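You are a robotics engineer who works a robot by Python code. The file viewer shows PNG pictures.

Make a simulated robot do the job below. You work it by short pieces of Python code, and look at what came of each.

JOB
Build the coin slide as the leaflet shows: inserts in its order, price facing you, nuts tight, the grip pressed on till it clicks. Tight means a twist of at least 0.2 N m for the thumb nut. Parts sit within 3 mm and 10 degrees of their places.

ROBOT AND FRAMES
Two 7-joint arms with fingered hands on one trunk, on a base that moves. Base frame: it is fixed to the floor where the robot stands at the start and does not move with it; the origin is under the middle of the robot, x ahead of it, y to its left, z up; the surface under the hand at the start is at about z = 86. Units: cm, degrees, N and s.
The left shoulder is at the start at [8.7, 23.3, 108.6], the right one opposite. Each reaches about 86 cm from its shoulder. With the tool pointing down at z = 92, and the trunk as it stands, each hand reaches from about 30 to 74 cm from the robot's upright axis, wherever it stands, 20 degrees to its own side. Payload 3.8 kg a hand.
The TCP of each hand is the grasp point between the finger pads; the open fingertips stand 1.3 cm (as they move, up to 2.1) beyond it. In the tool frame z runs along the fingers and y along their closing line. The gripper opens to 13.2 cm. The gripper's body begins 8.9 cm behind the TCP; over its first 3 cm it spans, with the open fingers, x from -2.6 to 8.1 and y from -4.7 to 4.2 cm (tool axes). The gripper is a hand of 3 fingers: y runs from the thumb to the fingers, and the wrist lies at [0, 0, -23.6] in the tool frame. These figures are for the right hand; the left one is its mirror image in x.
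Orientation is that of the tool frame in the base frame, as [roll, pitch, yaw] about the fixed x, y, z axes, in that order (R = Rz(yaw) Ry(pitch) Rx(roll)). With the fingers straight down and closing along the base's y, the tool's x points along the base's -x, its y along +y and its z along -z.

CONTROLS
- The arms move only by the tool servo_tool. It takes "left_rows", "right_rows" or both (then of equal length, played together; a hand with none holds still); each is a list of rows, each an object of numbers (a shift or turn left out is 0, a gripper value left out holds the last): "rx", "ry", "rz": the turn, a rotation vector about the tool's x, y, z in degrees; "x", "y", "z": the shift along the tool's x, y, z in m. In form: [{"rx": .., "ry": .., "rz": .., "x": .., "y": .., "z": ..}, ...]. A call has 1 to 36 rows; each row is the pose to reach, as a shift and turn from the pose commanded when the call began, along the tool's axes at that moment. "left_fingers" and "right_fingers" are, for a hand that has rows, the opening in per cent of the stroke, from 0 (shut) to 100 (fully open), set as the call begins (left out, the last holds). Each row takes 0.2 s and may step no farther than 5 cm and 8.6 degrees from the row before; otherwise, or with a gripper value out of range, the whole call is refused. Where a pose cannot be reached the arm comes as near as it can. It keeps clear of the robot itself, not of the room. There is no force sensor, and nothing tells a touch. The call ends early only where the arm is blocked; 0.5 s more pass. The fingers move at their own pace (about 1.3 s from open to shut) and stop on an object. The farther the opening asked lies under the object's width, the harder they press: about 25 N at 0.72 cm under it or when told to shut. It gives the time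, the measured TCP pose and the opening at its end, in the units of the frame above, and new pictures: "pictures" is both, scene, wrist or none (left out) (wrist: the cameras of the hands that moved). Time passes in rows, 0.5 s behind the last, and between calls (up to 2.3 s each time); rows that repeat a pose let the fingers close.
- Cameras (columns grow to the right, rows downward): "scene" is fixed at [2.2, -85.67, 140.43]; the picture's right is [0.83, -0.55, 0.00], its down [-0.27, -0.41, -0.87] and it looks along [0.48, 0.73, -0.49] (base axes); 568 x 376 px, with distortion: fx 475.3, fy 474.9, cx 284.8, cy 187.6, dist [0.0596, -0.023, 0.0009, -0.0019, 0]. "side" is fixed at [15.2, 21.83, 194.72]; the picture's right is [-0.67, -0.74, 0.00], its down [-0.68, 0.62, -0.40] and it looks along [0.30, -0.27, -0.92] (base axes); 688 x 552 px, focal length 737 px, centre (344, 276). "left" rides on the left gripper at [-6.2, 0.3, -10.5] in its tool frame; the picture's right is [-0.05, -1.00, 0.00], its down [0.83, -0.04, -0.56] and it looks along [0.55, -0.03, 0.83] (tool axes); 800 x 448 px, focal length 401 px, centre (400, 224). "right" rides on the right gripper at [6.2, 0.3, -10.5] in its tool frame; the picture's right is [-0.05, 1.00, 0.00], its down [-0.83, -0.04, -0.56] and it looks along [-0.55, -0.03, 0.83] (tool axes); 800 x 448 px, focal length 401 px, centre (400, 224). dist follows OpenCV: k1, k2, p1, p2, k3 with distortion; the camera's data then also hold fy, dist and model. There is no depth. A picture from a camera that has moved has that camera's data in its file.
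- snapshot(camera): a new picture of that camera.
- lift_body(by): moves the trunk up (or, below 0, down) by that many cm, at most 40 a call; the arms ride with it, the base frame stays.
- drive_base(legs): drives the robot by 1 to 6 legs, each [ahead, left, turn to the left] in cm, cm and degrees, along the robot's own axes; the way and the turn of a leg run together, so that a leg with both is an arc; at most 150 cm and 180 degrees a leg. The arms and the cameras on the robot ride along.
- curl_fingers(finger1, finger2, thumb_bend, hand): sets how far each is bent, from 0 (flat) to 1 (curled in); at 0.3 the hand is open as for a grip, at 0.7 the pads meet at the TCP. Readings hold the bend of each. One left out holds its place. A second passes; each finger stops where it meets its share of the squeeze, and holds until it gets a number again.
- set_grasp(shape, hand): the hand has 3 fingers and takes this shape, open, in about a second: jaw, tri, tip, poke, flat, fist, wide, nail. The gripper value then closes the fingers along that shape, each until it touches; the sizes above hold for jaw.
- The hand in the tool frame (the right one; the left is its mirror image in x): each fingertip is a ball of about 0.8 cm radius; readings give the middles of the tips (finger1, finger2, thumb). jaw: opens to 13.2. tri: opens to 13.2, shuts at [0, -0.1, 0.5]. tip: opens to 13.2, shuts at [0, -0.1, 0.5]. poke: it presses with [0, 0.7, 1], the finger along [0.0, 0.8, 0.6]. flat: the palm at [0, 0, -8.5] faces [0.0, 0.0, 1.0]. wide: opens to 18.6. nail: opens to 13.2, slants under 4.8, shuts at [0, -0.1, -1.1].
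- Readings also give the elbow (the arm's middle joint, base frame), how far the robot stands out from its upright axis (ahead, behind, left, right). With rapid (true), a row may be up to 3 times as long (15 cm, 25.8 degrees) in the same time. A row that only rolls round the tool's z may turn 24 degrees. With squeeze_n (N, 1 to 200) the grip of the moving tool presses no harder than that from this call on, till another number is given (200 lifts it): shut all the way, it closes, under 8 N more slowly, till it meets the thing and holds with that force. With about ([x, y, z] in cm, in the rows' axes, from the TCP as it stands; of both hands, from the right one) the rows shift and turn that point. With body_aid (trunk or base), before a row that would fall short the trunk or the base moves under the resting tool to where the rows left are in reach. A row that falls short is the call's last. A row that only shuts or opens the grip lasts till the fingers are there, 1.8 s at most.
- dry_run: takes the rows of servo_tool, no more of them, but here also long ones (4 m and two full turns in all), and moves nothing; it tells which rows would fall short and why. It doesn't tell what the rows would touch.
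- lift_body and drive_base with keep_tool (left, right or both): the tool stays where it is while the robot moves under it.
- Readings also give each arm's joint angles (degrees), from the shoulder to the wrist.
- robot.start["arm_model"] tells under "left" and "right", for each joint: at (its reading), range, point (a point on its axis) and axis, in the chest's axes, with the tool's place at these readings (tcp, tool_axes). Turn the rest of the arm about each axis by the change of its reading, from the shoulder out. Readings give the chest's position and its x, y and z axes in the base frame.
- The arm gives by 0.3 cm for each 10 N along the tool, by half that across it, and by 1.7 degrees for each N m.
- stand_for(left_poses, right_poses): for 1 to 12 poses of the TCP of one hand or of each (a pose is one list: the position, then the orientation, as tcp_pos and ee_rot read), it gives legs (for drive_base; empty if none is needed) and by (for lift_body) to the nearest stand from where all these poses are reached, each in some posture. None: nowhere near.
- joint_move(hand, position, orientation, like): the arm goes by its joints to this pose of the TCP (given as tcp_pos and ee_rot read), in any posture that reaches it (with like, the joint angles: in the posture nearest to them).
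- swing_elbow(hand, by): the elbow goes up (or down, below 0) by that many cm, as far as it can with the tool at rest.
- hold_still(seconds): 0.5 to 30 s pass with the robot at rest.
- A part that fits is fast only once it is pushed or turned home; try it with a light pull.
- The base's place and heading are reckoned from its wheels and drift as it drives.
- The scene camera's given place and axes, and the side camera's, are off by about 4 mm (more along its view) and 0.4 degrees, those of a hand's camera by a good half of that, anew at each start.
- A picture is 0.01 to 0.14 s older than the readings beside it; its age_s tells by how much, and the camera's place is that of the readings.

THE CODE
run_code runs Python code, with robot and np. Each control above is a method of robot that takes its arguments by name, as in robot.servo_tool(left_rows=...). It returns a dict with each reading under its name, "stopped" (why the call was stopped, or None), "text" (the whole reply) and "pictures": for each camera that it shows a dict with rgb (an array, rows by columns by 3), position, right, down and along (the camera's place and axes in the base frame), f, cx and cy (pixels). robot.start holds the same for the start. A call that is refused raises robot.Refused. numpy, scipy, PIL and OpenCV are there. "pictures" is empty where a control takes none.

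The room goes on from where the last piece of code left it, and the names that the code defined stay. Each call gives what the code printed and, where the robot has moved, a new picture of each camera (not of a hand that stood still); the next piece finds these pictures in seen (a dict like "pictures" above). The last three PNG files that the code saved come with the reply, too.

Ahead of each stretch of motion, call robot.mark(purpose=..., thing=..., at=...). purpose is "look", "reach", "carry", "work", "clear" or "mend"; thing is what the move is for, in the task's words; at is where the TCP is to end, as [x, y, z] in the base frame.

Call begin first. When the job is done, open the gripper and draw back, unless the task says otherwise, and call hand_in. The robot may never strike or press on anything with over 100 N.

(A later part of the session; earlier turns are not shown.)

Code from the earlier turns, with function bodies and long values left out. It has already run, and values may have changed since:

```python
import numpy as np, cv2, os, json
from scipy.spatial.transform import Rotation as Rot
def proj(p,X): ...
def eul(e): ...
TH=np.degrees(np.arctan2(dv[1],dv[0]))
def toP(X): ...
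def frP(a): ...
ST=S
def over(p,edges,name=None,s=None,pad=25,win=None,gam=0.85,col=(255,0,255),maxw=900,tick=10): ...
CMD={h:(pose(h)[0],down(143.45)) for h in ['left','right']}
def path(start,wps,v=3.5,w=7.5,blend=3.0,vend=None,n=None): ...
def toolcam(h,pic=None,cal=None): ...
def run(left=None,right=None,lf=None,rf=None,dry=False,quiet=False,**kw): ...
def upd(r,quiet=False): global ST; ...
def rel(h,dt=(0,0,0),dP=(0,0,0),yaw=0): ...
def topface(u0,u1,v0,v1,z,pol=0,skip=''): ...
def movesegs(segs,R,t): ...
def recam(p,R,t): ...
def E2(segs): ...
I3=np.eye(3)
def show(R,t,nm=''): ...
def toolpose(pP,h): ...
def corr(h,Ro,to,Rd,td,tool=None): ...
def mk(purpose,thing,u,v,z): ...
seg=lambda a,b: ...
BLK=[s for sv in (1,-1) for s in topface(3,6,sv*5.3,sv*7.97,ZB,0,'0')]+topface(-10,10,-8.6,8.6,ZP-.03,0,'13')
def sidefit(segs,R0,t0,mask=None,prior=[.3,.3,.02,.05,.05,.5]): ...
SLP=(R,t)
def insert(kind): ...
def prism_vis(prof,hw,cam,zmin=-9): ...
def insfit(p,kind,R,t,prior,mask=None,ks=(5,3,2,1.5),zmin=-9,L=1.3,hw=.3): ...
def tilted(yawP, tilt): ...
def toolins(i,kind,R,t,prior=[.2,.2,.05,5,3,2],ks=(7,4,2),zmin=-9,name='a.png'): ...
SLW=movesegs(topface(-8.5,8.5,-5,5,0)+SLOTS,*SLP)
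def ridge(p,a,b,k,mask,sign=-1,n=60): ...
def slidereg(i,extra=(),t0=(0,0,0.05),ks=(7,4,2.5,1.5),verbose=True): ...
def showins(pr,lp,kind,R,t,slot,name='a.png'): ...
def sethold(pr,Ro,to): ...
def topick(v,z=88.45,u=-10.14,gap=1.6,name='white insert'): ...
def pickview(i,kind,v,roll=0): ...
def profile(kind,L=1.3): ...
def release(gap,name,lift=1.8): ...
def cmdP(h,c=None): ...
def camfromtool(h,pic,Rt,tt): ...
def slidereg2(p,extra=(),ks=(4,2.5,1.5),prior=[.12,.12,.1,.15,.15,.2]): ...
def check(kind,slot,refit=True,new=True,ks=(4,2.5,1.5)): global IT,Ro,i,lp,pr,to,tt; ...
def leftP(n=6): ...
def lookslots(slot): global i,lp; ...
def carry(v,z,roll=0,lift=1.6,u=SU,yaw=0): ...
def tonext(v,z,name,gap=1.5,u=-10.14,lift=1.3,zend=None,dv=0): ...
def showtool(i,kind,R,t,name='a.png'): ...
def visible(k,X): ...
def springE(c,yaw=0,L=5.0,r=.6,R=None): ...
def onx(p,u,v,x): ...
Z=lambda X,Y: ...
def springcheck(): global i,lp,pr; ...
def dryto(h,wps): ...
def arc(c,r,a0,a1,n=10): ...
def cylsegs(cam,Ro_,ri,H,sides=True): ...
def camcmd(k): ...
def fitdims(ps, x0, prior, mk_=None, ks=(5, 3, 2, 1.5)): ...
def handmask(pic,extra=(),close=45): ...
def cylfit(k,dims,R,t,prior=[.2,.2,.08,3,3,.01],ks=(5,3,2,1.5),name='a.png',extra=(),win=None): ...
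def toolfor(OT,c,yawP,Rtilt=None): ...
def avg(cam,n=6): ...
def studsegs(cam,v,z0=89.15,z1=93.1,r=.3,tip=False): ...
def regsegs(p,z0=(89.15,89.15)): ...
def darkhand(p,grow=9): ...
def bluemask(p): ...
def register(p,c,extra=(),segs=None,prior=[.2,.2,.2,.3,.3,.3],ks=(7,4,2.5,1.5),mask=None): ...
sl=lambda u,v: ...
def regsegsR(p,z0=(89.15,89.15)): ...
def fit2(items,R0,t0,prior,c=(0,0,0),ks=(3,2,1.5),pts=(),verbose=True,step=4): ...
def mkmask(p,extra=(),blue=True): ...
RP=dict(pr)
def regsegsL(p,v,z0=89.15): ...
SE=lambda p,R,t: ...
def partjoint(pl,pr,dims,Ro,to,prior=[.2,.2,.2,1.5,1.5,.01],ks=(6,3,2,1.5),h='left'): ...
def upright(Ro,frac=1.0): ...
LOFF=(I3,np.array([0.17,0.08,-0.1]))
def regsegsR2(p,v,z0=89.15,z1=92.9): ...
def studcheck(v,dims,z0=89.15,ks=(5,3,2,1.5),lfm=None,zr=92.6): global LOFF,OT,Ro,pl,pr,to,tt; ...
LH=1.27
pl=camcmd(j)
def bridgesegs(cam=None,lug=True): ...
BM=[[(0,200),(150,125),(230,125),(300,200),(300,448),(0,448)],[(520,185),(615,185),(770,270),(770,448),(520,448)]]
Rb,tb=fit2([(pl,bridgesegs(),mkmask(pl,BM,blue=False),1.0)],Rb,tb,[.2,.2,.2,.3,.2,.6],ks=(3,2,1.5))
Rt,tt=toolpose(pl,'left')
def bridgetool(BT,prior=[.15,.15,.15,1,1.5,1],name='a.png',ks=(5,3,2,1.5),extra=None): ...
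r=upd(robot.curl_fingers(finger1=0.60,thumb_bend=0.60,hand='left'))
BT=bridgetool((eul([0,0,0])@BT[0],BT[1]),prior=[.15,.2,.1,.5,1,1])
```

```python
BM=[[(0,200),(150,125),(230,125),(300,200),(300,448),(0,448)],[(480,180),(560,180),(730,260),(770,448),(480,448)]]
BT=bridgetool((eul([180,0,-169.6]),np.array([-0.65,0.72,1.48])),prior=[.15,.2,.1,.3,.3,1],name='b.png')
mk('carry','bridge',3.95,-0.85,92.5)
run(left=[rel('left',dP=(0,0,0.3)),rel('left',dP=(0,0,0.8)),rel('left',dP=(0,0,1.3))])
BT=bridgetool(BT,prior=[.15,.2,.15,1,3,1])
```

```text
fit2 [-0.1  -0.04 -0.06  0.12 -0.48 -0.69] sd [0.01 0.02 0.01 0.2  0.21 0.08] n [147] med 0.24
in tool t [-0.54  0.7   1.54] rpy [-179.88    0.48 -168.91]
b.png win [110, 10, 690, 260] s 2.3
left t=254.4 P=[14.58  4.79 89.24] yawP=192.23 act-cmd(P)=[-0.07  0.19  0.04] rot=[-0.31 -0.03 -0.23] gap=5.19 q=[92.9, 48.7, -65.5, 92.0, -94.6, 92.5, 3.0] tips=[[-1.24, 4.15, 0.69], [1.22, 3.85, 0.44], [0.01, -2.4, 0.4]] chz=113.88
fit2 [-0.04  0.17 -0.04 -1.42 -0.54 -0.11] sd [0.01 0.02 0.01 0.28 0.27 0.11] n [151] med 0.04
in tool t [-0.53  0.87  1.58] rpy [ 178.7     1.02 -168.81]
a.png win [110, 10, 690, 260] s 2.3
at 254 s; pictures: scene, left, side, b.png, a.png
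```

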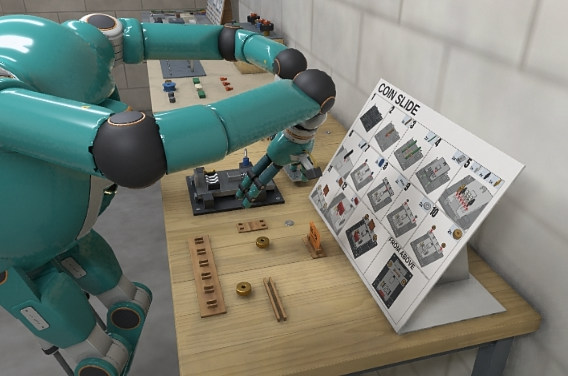

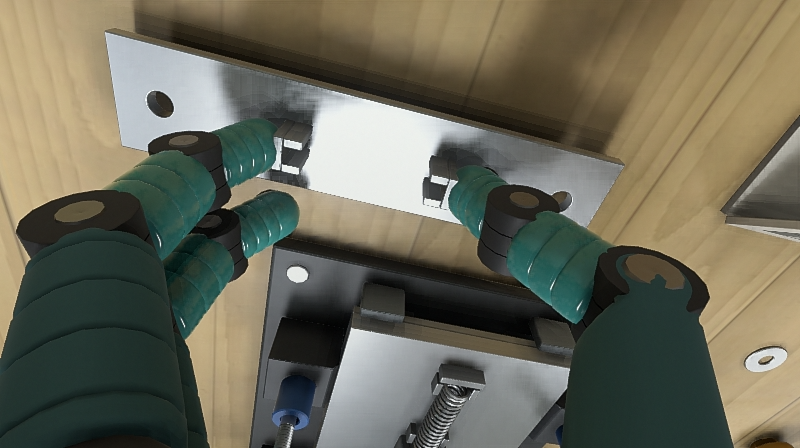

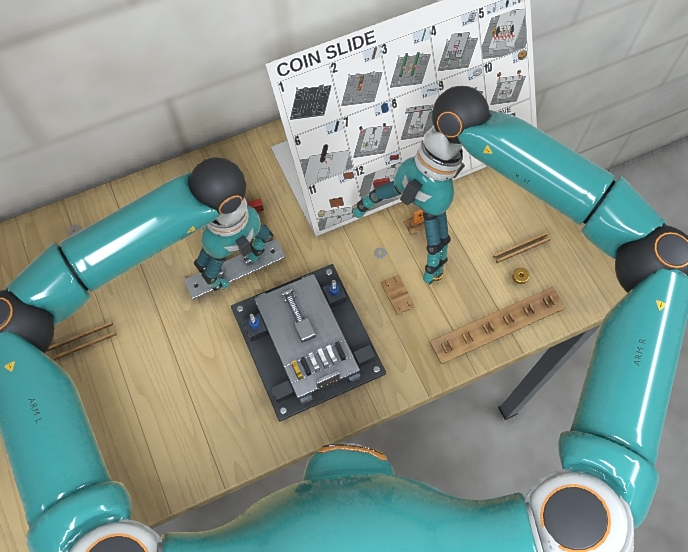

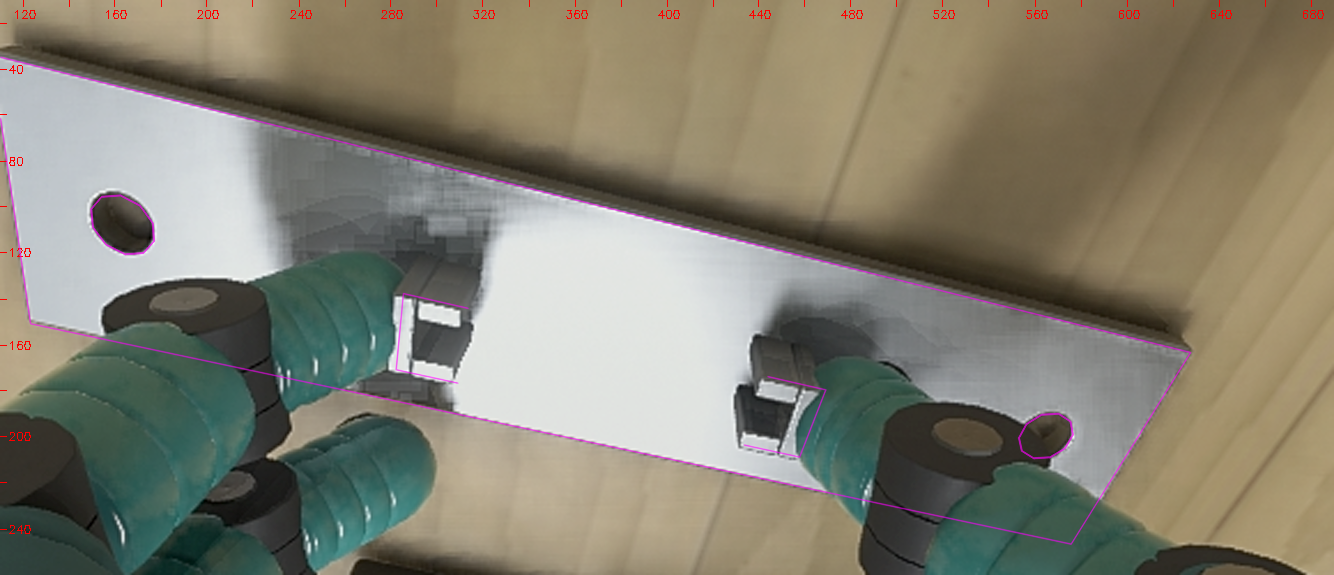

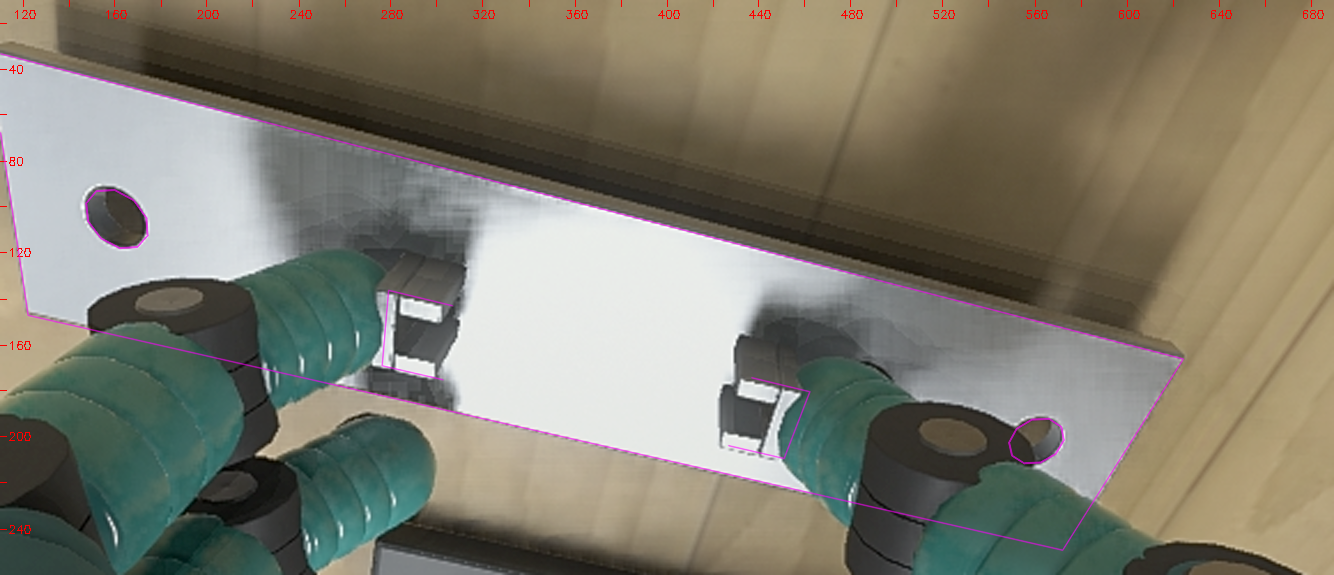

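```python
print(ST['left_bend'])
def bridgegoal(BT,c,Rb=I3):
    Rt=Rb@BT[0].T; return frP(np.array(c,float)-Rt@BT[1]),eul([0,0,TH])@Rt
BTm=(Rot.from_euler('xyz',[179.0,0.5,-168.8],degrees=True).as_matrix(),BT[1])
tg=bridgegoal(BTm,np.array([4.5,0,94.45])-[0.17,0.1,-0.12]); g=toP(tg[0]); p=toP(CMD['left'][0]); print(g)
x=path(CMD['left'],[(frP([p[0],p[1],95.5]),None),(frP([p[0]-3,p[1]-1.5,97.3]),None),(frP([g[0],g[1],97.3]),tg[1]),tg],v=2.2,blend=1.5)
r=run(left=x,dry=True)
if 'every row' in r['text']:
    run(left=x); print(ST['left_bend'])
    BT=bridgetool(BT,prior=[.15,.3,.15,1,3,1],name=None,ks=(8,5,3,2))
    pl=camfromtool('left',avg('left',3),cmdP('left')[0],cmdP('left')[1]+[0.17,0.1,-0.12]); pr=dict(RP); pr['rgb']=avg('right',5)['rgb']
    Rt,tt=toolpose(pl,'left'); Rb,tb=Rt@BT[0],Rt@BT[1]+tt; show(Rb,tb,'bridge')
    over(pl,movesegs(bridgesegs(),Rb,tb)+E2(SLW)+E2(BLK),'a.png',win=[0,0,800,448],s=1.7,gam=.8)
    over(pr,movesegs(bridgesegs(),Rb,tb)+studsegs(pr['position'],6.6,tip=True)+studsegs(pr['position'],-6.6,tip=True),'b.png',win=[270,230,420,400],s=6,gam=.7)
```

```text
[0.49, 0.51, 0.61]
[ 3.99 -1.09 96.13]
every row is in reach
left t=256.9 P=[ 3.86 -0.98 96.27] yawP=191.26 act-cmd(P)=[-0.13  0.1   0.14] rot=[ 0.15  0.18 -0.05] gap=5.19 q=[102.3, 41.5, -64.0, 103.0, -86.6, 98.7, 23.1] tips=[[-1.24, 4.15, 0.69], [1.22, 3.85, 0.44], [0.0, -2.3, 0.41]] chz=113.86
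[0.49, 0.51, 0.61]
fit2 [ 0.01 -0.01  0.01  0.13 -0.45 -0.1 ] sd [0.01 0.02 0.01 0.28 0.28 0.11] n [156] med 0.23
in tool t [-0.54  0.86  1.56] rpy [ 178.83    1.47 -168.72]
bridge t [ 4.51 -0.01 94.46] rpy [-0.17 -0.97 -0.1 ]
a.png win [0, 0, 800, 448] s 1.7
b.png win [270, 230, 420, 400] s 6
at 257 s; pictures: scene, left, side, a.png, b.png
```

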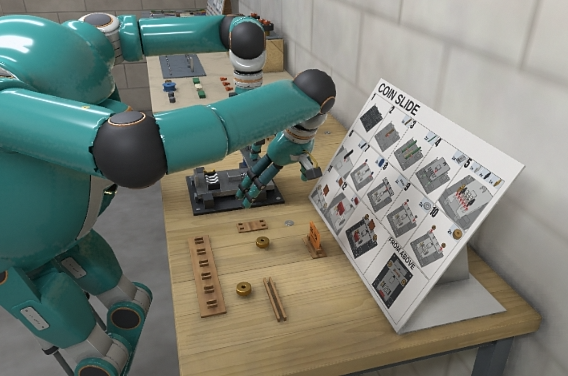

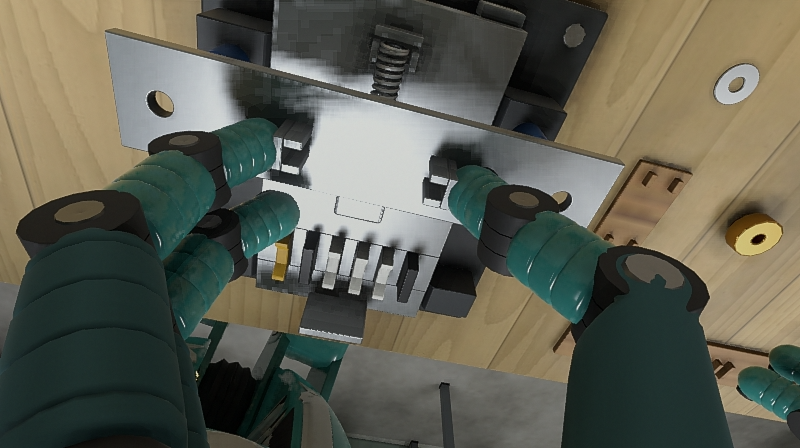

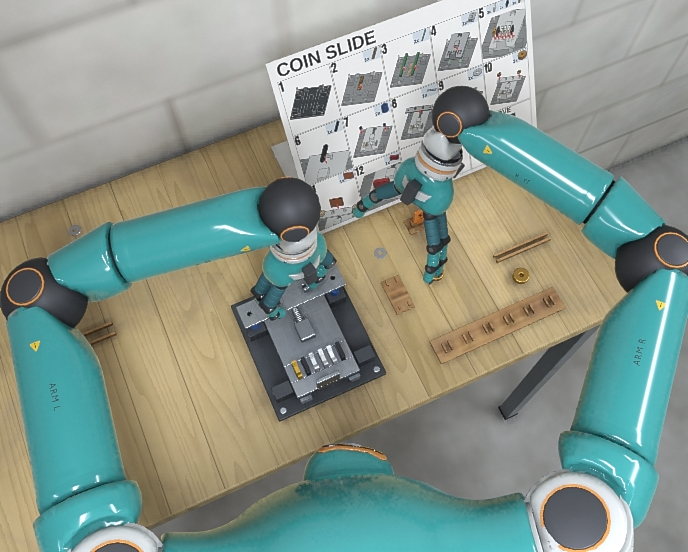

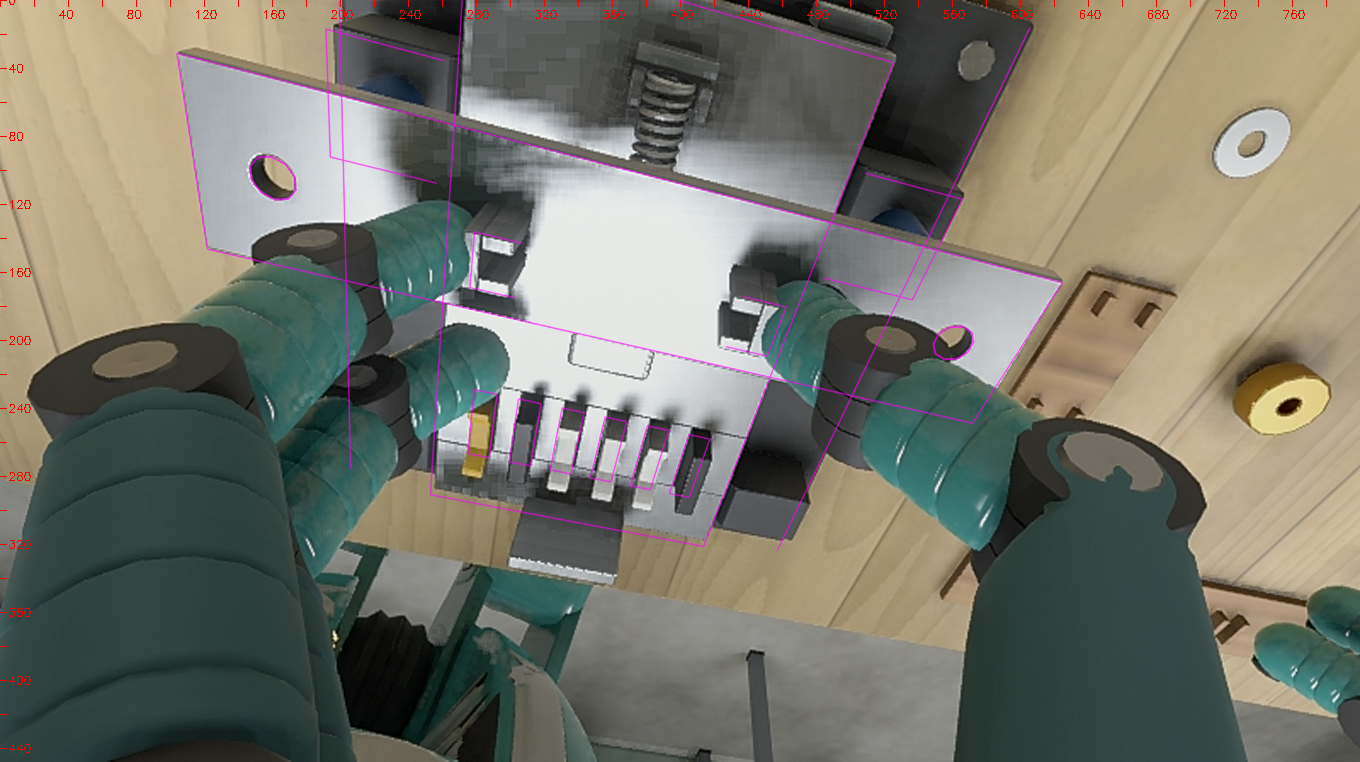

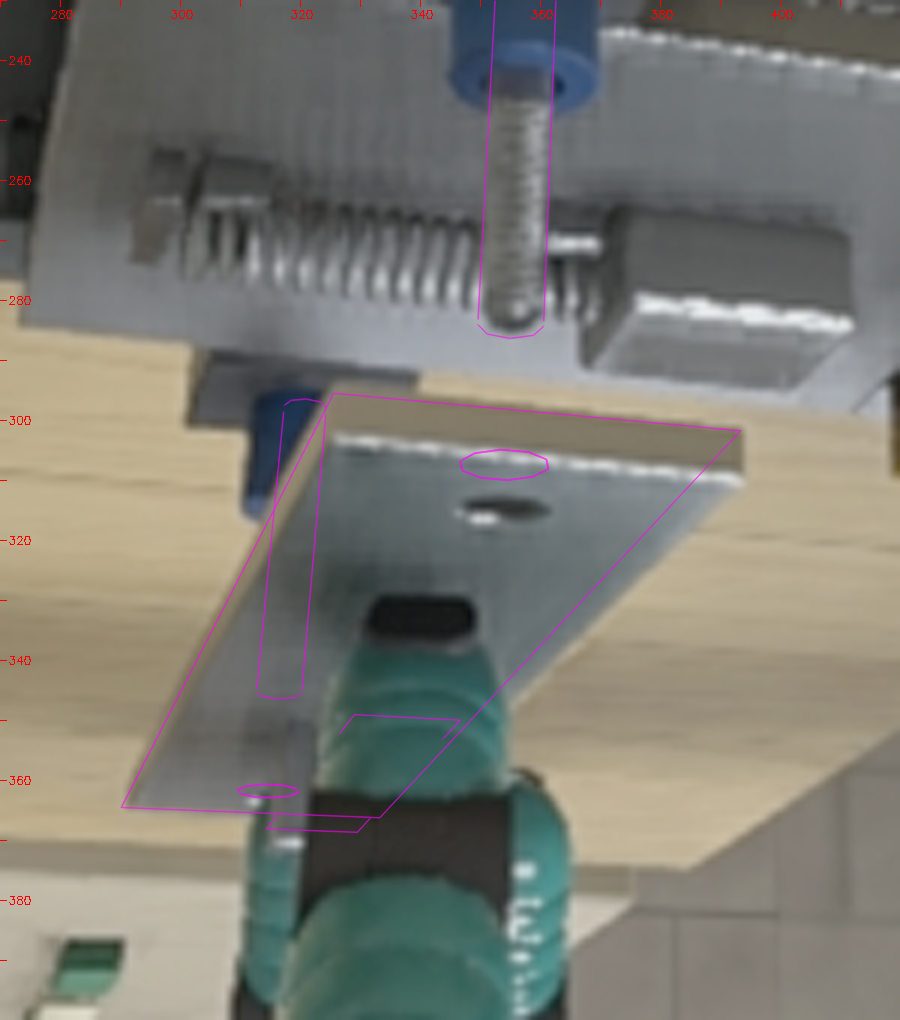

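```python
def polymask(p,Ps,base=None,grow=5):
    m=np.zeros(p['rgb'].shape[:2],np.uint8) if base is None else base.astype(np.uint8).copy(); o=np.zeros_like(m)
    cv2.fillConvexPoly(o,cv2.convexHull(proj(p,Ps).astype(np.int32)),1); return (m|cv2.dilate(o,np.ones((grow,grow),np.uint8)))>0
def bcorners(Rb,tb): return np.array([[a*1.8,b*8,z] for a in(-1,1) for b in(-1,1) for z in(0,-.5)])@Rb.T+tb
def bridgeL(cam):
    S=bridgesegs(lug=False)
    for s in(-1,1):
        P_=[(-.53,s*1.93,LH),(-.53,s*2.72,LH),(.53,s*2.72,LH),(.53,s*1.93,LH)]; S+=[seg(a,b) for a,b in zip(P_[:-1],P_[1:])]
    return S
def bridgeR(cam):
    return arc((0,-6.6,0),.40,0,360,8)*3+[seg((-1.76,-7.95,0),(1.76,-7.95,0)),seg((-1.76,-7.98,-.5),(1.76,-7.98,-.5)),seg((-1.76,-7.95,0),(-1.76,2,0)),seg((1.76,-7.95,-.5),(1.76,7.95,-.5)),seg((1.76,7.95,0),(0,7.95,0))]
def bridgecheck(Rb0=None,tb0=None,ks=(6,4,2.5,1.5),big=(9,5,3,2,1.5)):
    global pl,pr,Rb,tb,tt,LOFF,BT
    Rc,tc=cmdP('left'); pl0=camfromtool('left',avg('left',3),LOFF[0]@Rc,tc+LOFF[1]); Rt,tt=toolpose(pl0,'left'); Rb,tb=Rt@BT[0],Rt@BT[1]+tt
    S=[s[:2] for s in movesegs(topface(-8.5,8.5,-5,5,0,0,'1'),*SLP)]+[seg((6,s*5.3,89.05),(6,s*7.97,89.05)) for s in(-1,1)]+[seg((6,s*7.97,89.05),(3,s*7.97,89.05)) for s in(-1,1)]
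    m=polymask(pl0,bcorners(Rb,tb),mkmask(pl0,BM+[[(295,285),(372,285),(372,350),(295,350)]],blue=False),9)
    R,t=fit2([(pl0,S,m,1.0)],I3,np.zeros(3),[.15,.15,.12,.15,.15,.2],c=(4.5,0,91),ks=ks); pl=recam(pl0,R,t)
    Rt,tt=toolpose(pl,'left'); LOFF=(Rt@Rc.T,tt-tc); Rb,tb=Rt@BT[0],Rt@BT[1]+tt
    pr0=dict(RP); pr0['rgb']=avg('right',6)['rgb']
    S=[seg(sl(8.5,-5),sl(-8.5,-5)),seg(sl(8.5,-5),sl(8.5,5)),seg((6,-5.9,89.05),(6,-7.97,89.05)),seg((6,-7.97,89.05),(3,-7.97,89.05)),seg((3,-7.97,89.05),(3,-5.9,89.05))]+studsegs(pr0['position'],-6.6,90.8,92.9)*2
    R,t=fit2([(pr0,S,polymask(pr0,bcorners(Rb,tb),mkmask(pr0),11),1.0)],I3,np.zeros(3),[.06,.04,.04,.05,.05,.05],c=(4.5,-6.6,91),ks=(2.5,1.5),step=3); pr=recam(pr0,R,t)
    Rb,tb=fit2([(pl,bridgeL,mkmask(pl,BM,blue=False),1.2),(pr,bridgeR,mkmask(pr,blue=False),.6)],Rb,tb,[.15,.15,.2,1.5,1.5,1],ks=big,step=3); show(Rb,tb,'bridge'); BT=(Rt.T@Rb,Rt.T@(tb-tt))
    print('holes (underside)',Rb@[0,6.6,-.5]+tb,Rb@[0,-6.6,-.5]+tb,'tool-cmd',LOFF[1])
    over(pl,movesegs(bridgeL(0),Rb,tb)+E2(SLW)+E2(BLK),'a.png',win=[80,0,680,350],s=2.2,gam=.8)
    over(pr,movesegs(bridgeR(0),Rb,tb)+studsegs(pr['position'],-6.6,tip=True),'b.png',win=[270,215,420,385],s=5.5,gam=.7)
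LOFF=(I3,np.array([0.15,0.05,0.0])); BT=(BT[0]@eul([-1.5,0,0]),BT[1]+[0,0,-0.1])
bridgecheck()
```

```text
fit2 [ 0.08 -0.12 -0.06  0.03 -0.22  0.12] sd [0.01 0.01 0.02 0.14 0.1  0.06] n [88] med 0.34
fit2 [ 0.04 -0.01 -0.01  0.01 -0.   -0.  ] sd [0.01 0.03 0.02 0.05 0.05 0.05] n [96] med 0.29
fit2 [-0.01  0.11 -0.08  0.17  0.59  0.44] sd [0.   0.01 0.01 0.05 0.22 0.05] n [183, 99] med 0.35
bridge t [ 4.42  0.17 94.66] rpy [-1.54 -0.14  0.21]
holes (underside) [ 4.4   6.76 93.99] [ 4.45 -6.44 94.34] tool-cmd [0.09 0.18 0.07]
a.png win [80, 0, 680, 350] s 2.2
b.png win [270, 215, 420, 385] s 5.5
at 257 s; pictures: a.png, b.png
```

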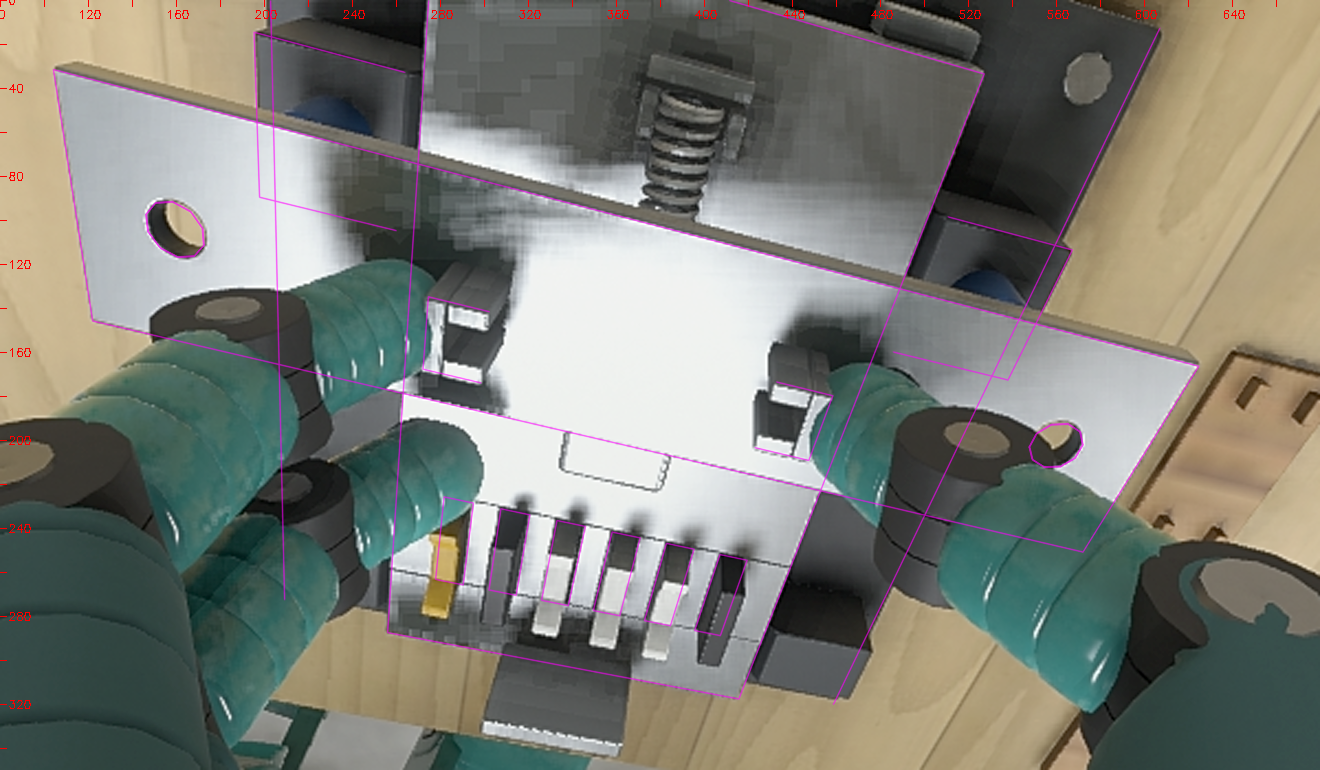

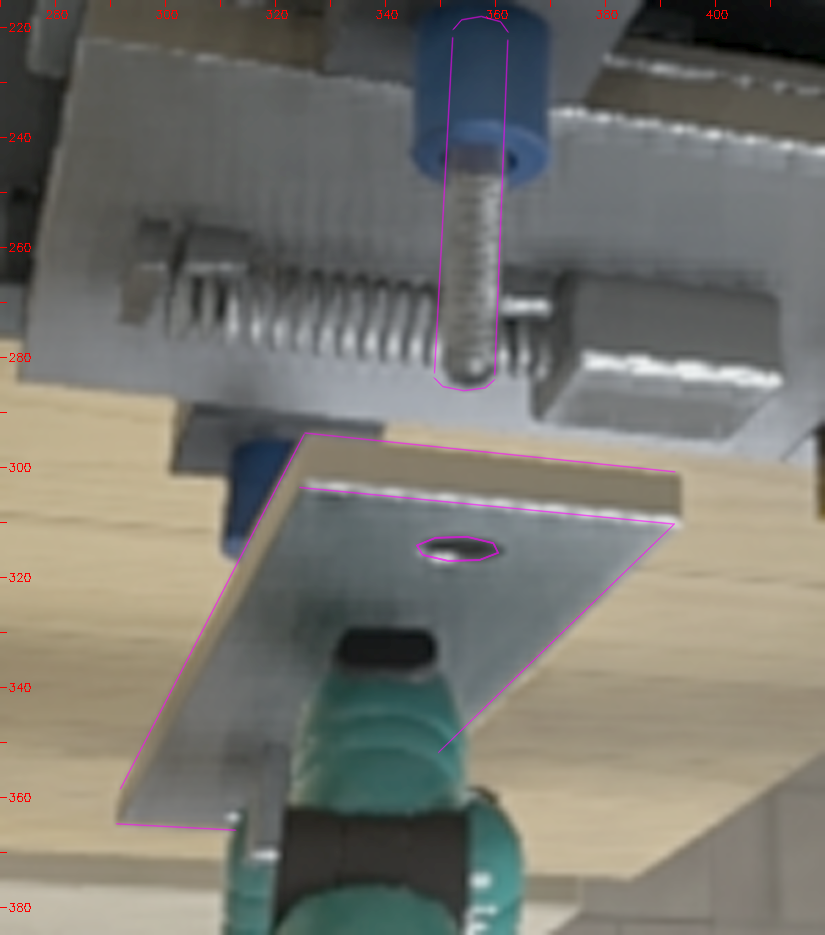

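```python
run(left=path(CMD['left'],[corr('left',Rb,tb,I3,(4.47,0,93.92),tt)],v=0.45))
bridgecheck(big=(5,3,2,1.5))
```

```text
left t=258.0 P=[ 4.21 -1.   95.38] yawP=191.22 act-cmd(P)=[0.17 0.3  0.02] rot=[ 0.06  0.11 -0.21] gap=5.19 q=[102.4, 40.0, -65.3, 101.0, -87.1, 99.3, 22.5] tips=[[-1.24, 4.15, 0.69], [1.22, 3.85, 0.44], [0.0, -2.3, 0.41]] chz=113.86
fit2 [-0.14  0.03  0.07  0.01 -0.05 -0.21] sd [0.01 0.01 0.02 0.14 0.1  0.06] n [82] med 0.28
fit2 [ 0.06 -0.01 -0.01  0.01 -0.   -0.01] sd [0.01 0.03 0.02 0.05 0.05 0.05] n [92] med 0.29
fit2 [ 0.01 -0.07  0.05  0.21 -0.75 -0.09] sd [0.01 0.01 0.01 0.06 0.2  0.05] n [180, 107] med 0.40
bridge t [ 4.62 -0.1  93.9 ] rpy [ 0.2  -0.7   0.11]
holes (underside) [ 4.62  6.5  93.42] [ 4.64 -6.7  93.37] tool-cmd [ 0.24  0.14 -0.01]
a.png win [80, 0, 680, 350] s 2.2
b.png win [270, 215, 420, 385] s 5.5
at 258 s; pictures: scene, left, side, a.png, b.png
```

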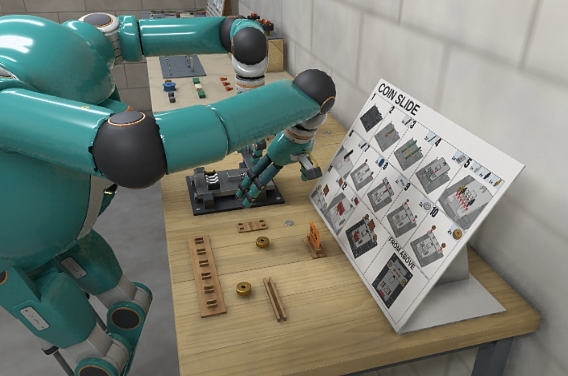

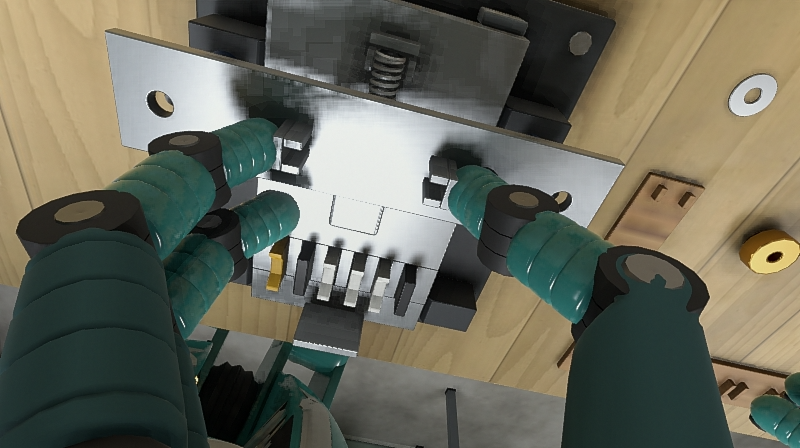

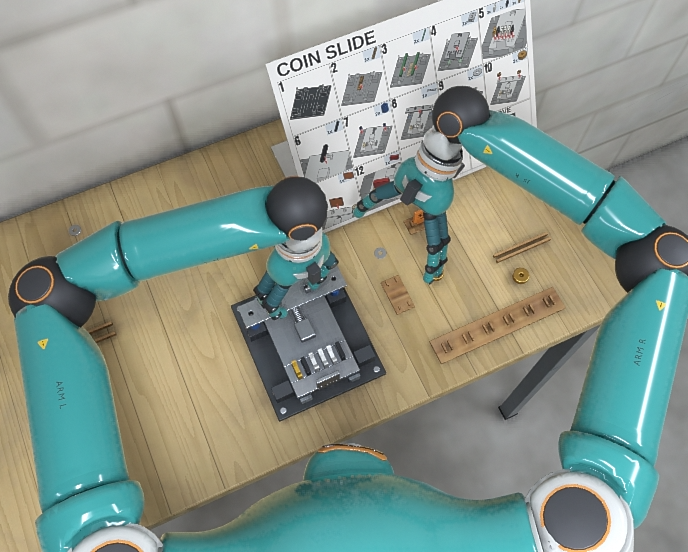

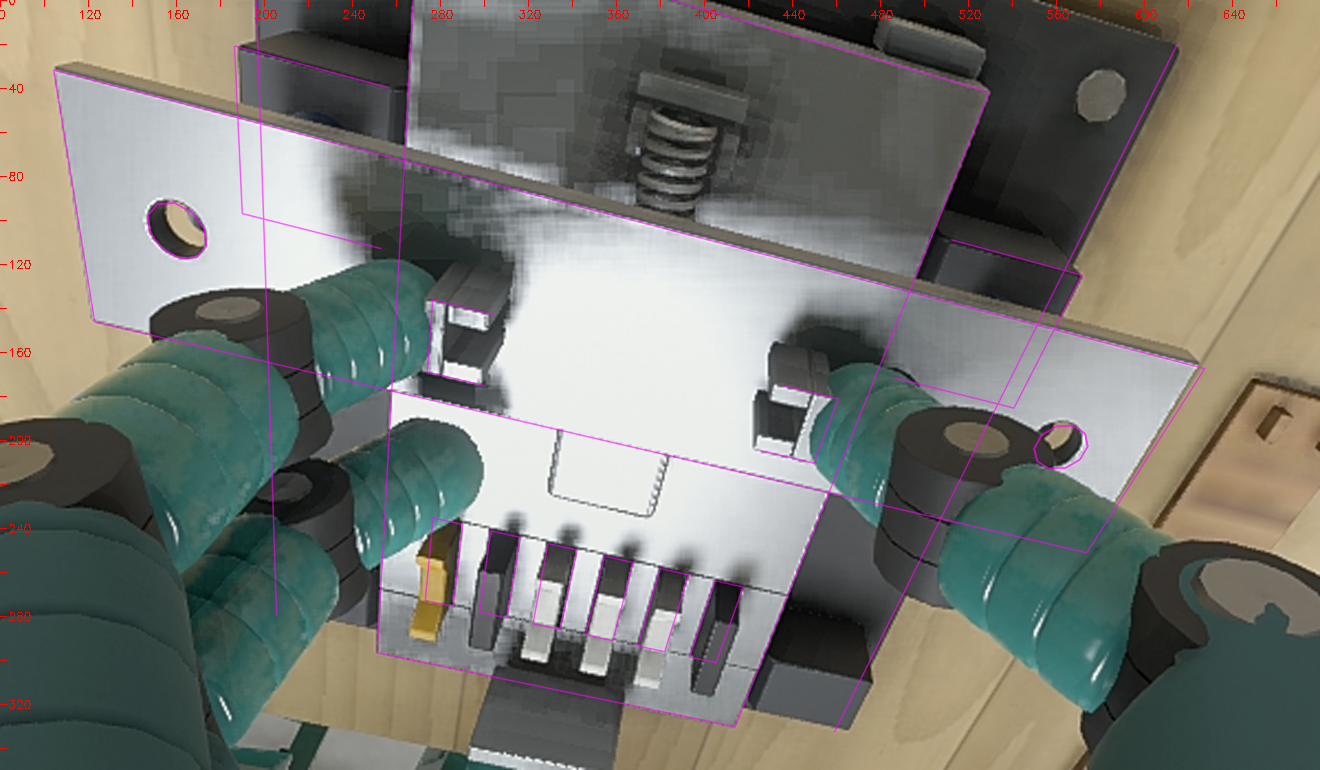

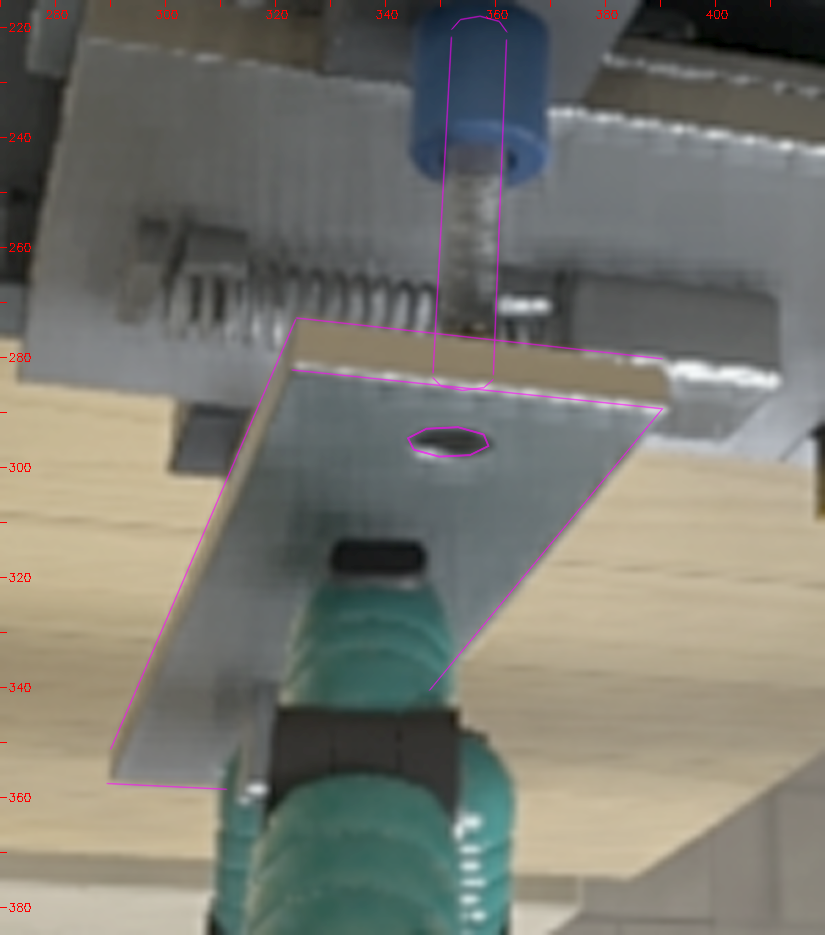

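```python
d=(-0.11,0.045)
run(left=[rel('left',dP=d+(z,)) for z in(-0.03,-0.18,-0.35,-0.55,-0.75)])
BT=(BT[0]@eul([-.2,.5,0]),BT[1]+BT[0]@[0,.06,-.04])
bridgecheck(big=(5,3,2,1.5))
```

```text
left t=259.2 P=[ 3.94 -1.26 94.69] yawP=191.28 act-cmd(P)=[ 0.02 -0.    0.08] rot=[ 0.03  0.11 -0.27] gap=5.19 q=[101.7, 40.0, -65.7, 101.6, -87.7, 98.8, 22.8] tips=[[-1.24, 4.15, 0.69], [1.22, 3.85, 0.44], [0.0, -2.3, 0.41]] chz=113.86
fit2 [ 0.06 -0.01 -0.02 -0.03  0.05 -0.11] sd [0.01 0.01 0.02 0.14 0.1  0.05] n [84] med 0.06
fit2 [ 0.04 -0.01 -0.01  0.01 -0.01  0.  ] sd [0.02 0.03 0.02 0.05 0.05 0.05] n [78] med 0.26
fit2 [ 0.02 -0.07  0.06  0.16 -0.39 -0.02] sd [0.01 0.01 0.01 0.06 0.21 0.05] n [196, 105] med 0.34
bridge t [ 4.47 -0.06 93.18] rpy [ 0.19 -0.64  0.2 ]
holes (underside) [ 4.45  6.54 92.7 ] [ 4.5  -6.66 92.66] tool-cmd [0.18 0.16 0.01]
a.png win [80, 0, 680, 350] s 2.2
b.png win [270, 215, 420, 385] s 5.5
at 259 s; pictures: scene, left, side, a.png, b.png
```

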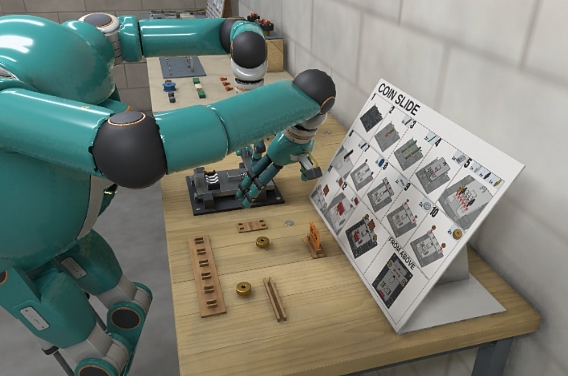

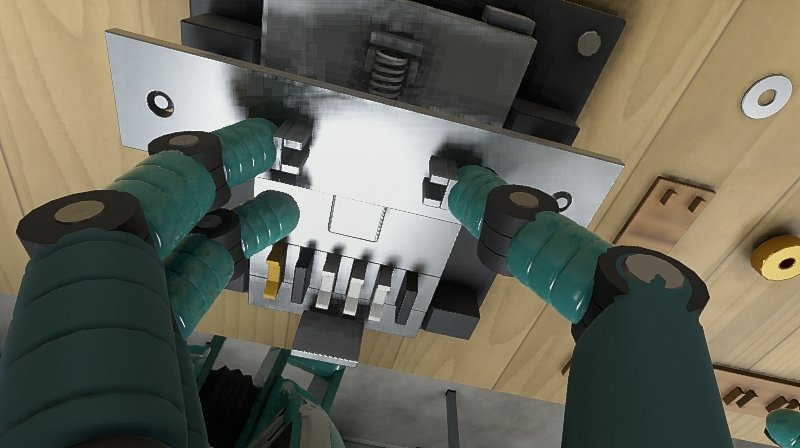

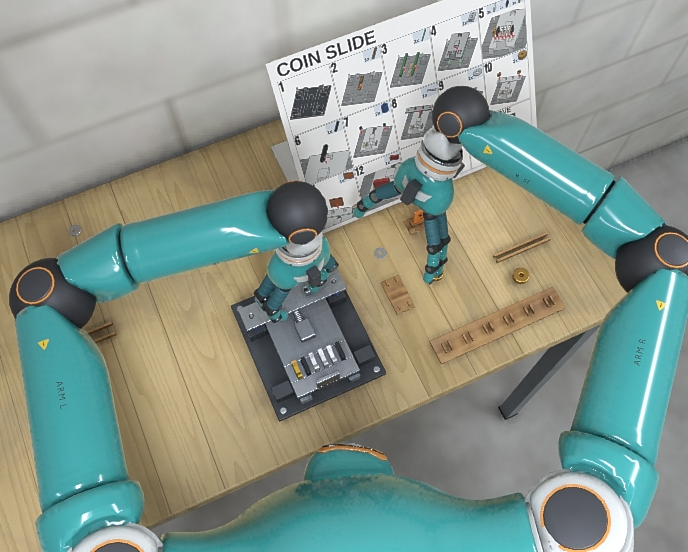

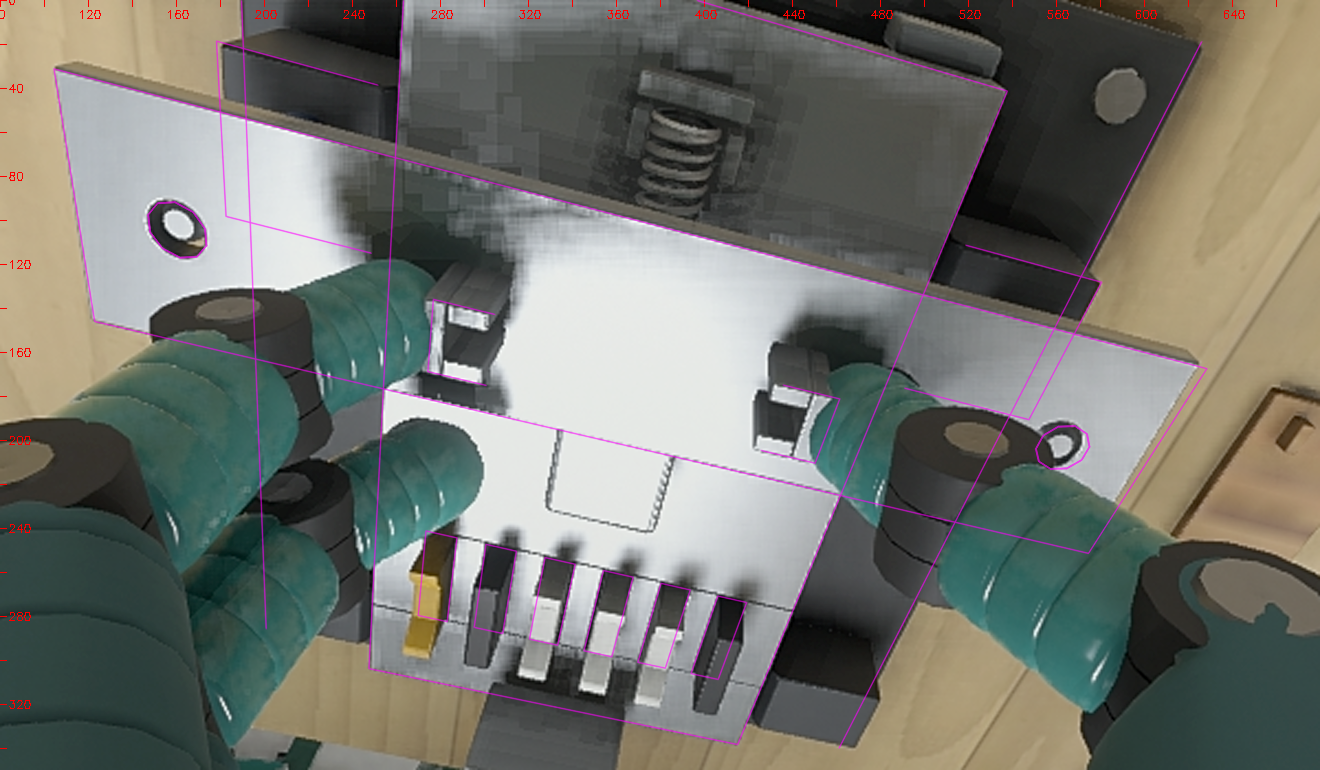

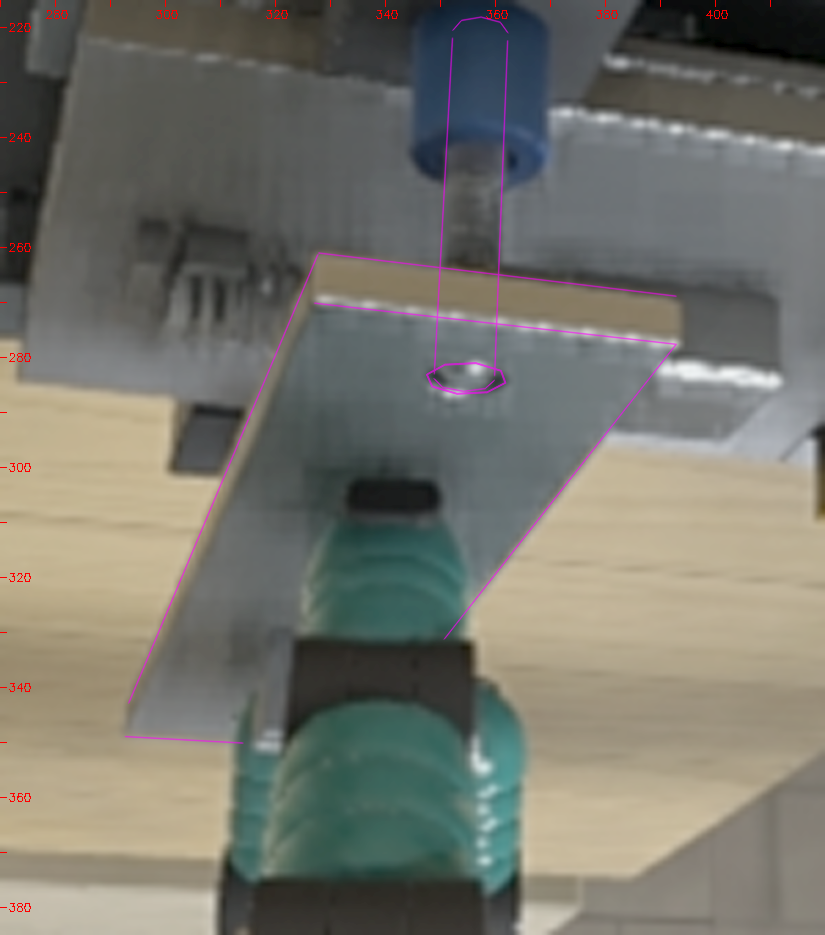

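```python
run(left=path(CMD['left'],[rel('left',dP=(0.02,0.0,-2.08))],v=0.6))
bridgecheck(big=(5,3,2,1.5))
```

```text
left t=260.6 P=[ 3.86 -1.05 92.77] yawP=191.24 act-cmd(P)=[-0.09  0.2   0.24] rot=[-0.01  0.11 -0.23] gap=5.19 q=[99.9, 39.6, -66.9, 101.8, -89.9, 97.1, 22.7] tips=[[-1.17, 4.22, 0.72], [1.22, 3.85, 0.44], [0.0, -2.3, 0.41]] chz=113.87
fit2 [ 0.    0.04 -0.07 -0.01 -0.01  0.01] sd [0.01 0.01 0.02 0.14 0.09 0.05] n [90] med 0.04
fit2 [ 0.06 -0.02 -0.02  0.01  0.   -0.01] sd [0.02 0.03 0.02 0.05 0.05 0.05] n [61] med 0.18
fit2 [ 0.02 -0.    0.04  0.   -0.93  0.03] sd [0.01 0.02 0.02 0.06 0.21 0.05] n [169, 107] med 0.34
bridge t [ 4.5  -0.1  91.22] rpy [ 0.2  -1.56  0.22]
holes (underside) [ 4.49  6.5  90.74] [ 4.54 -6.7  90.69] tool-cmd [0.18 0.11 0.08]
a.png win [80, 0, 680, 350] s 2.2
b.png win [270, 215, 420, 385] s 5.5
at 261 s; pictures: scene, left, side, a.png, b.png
```

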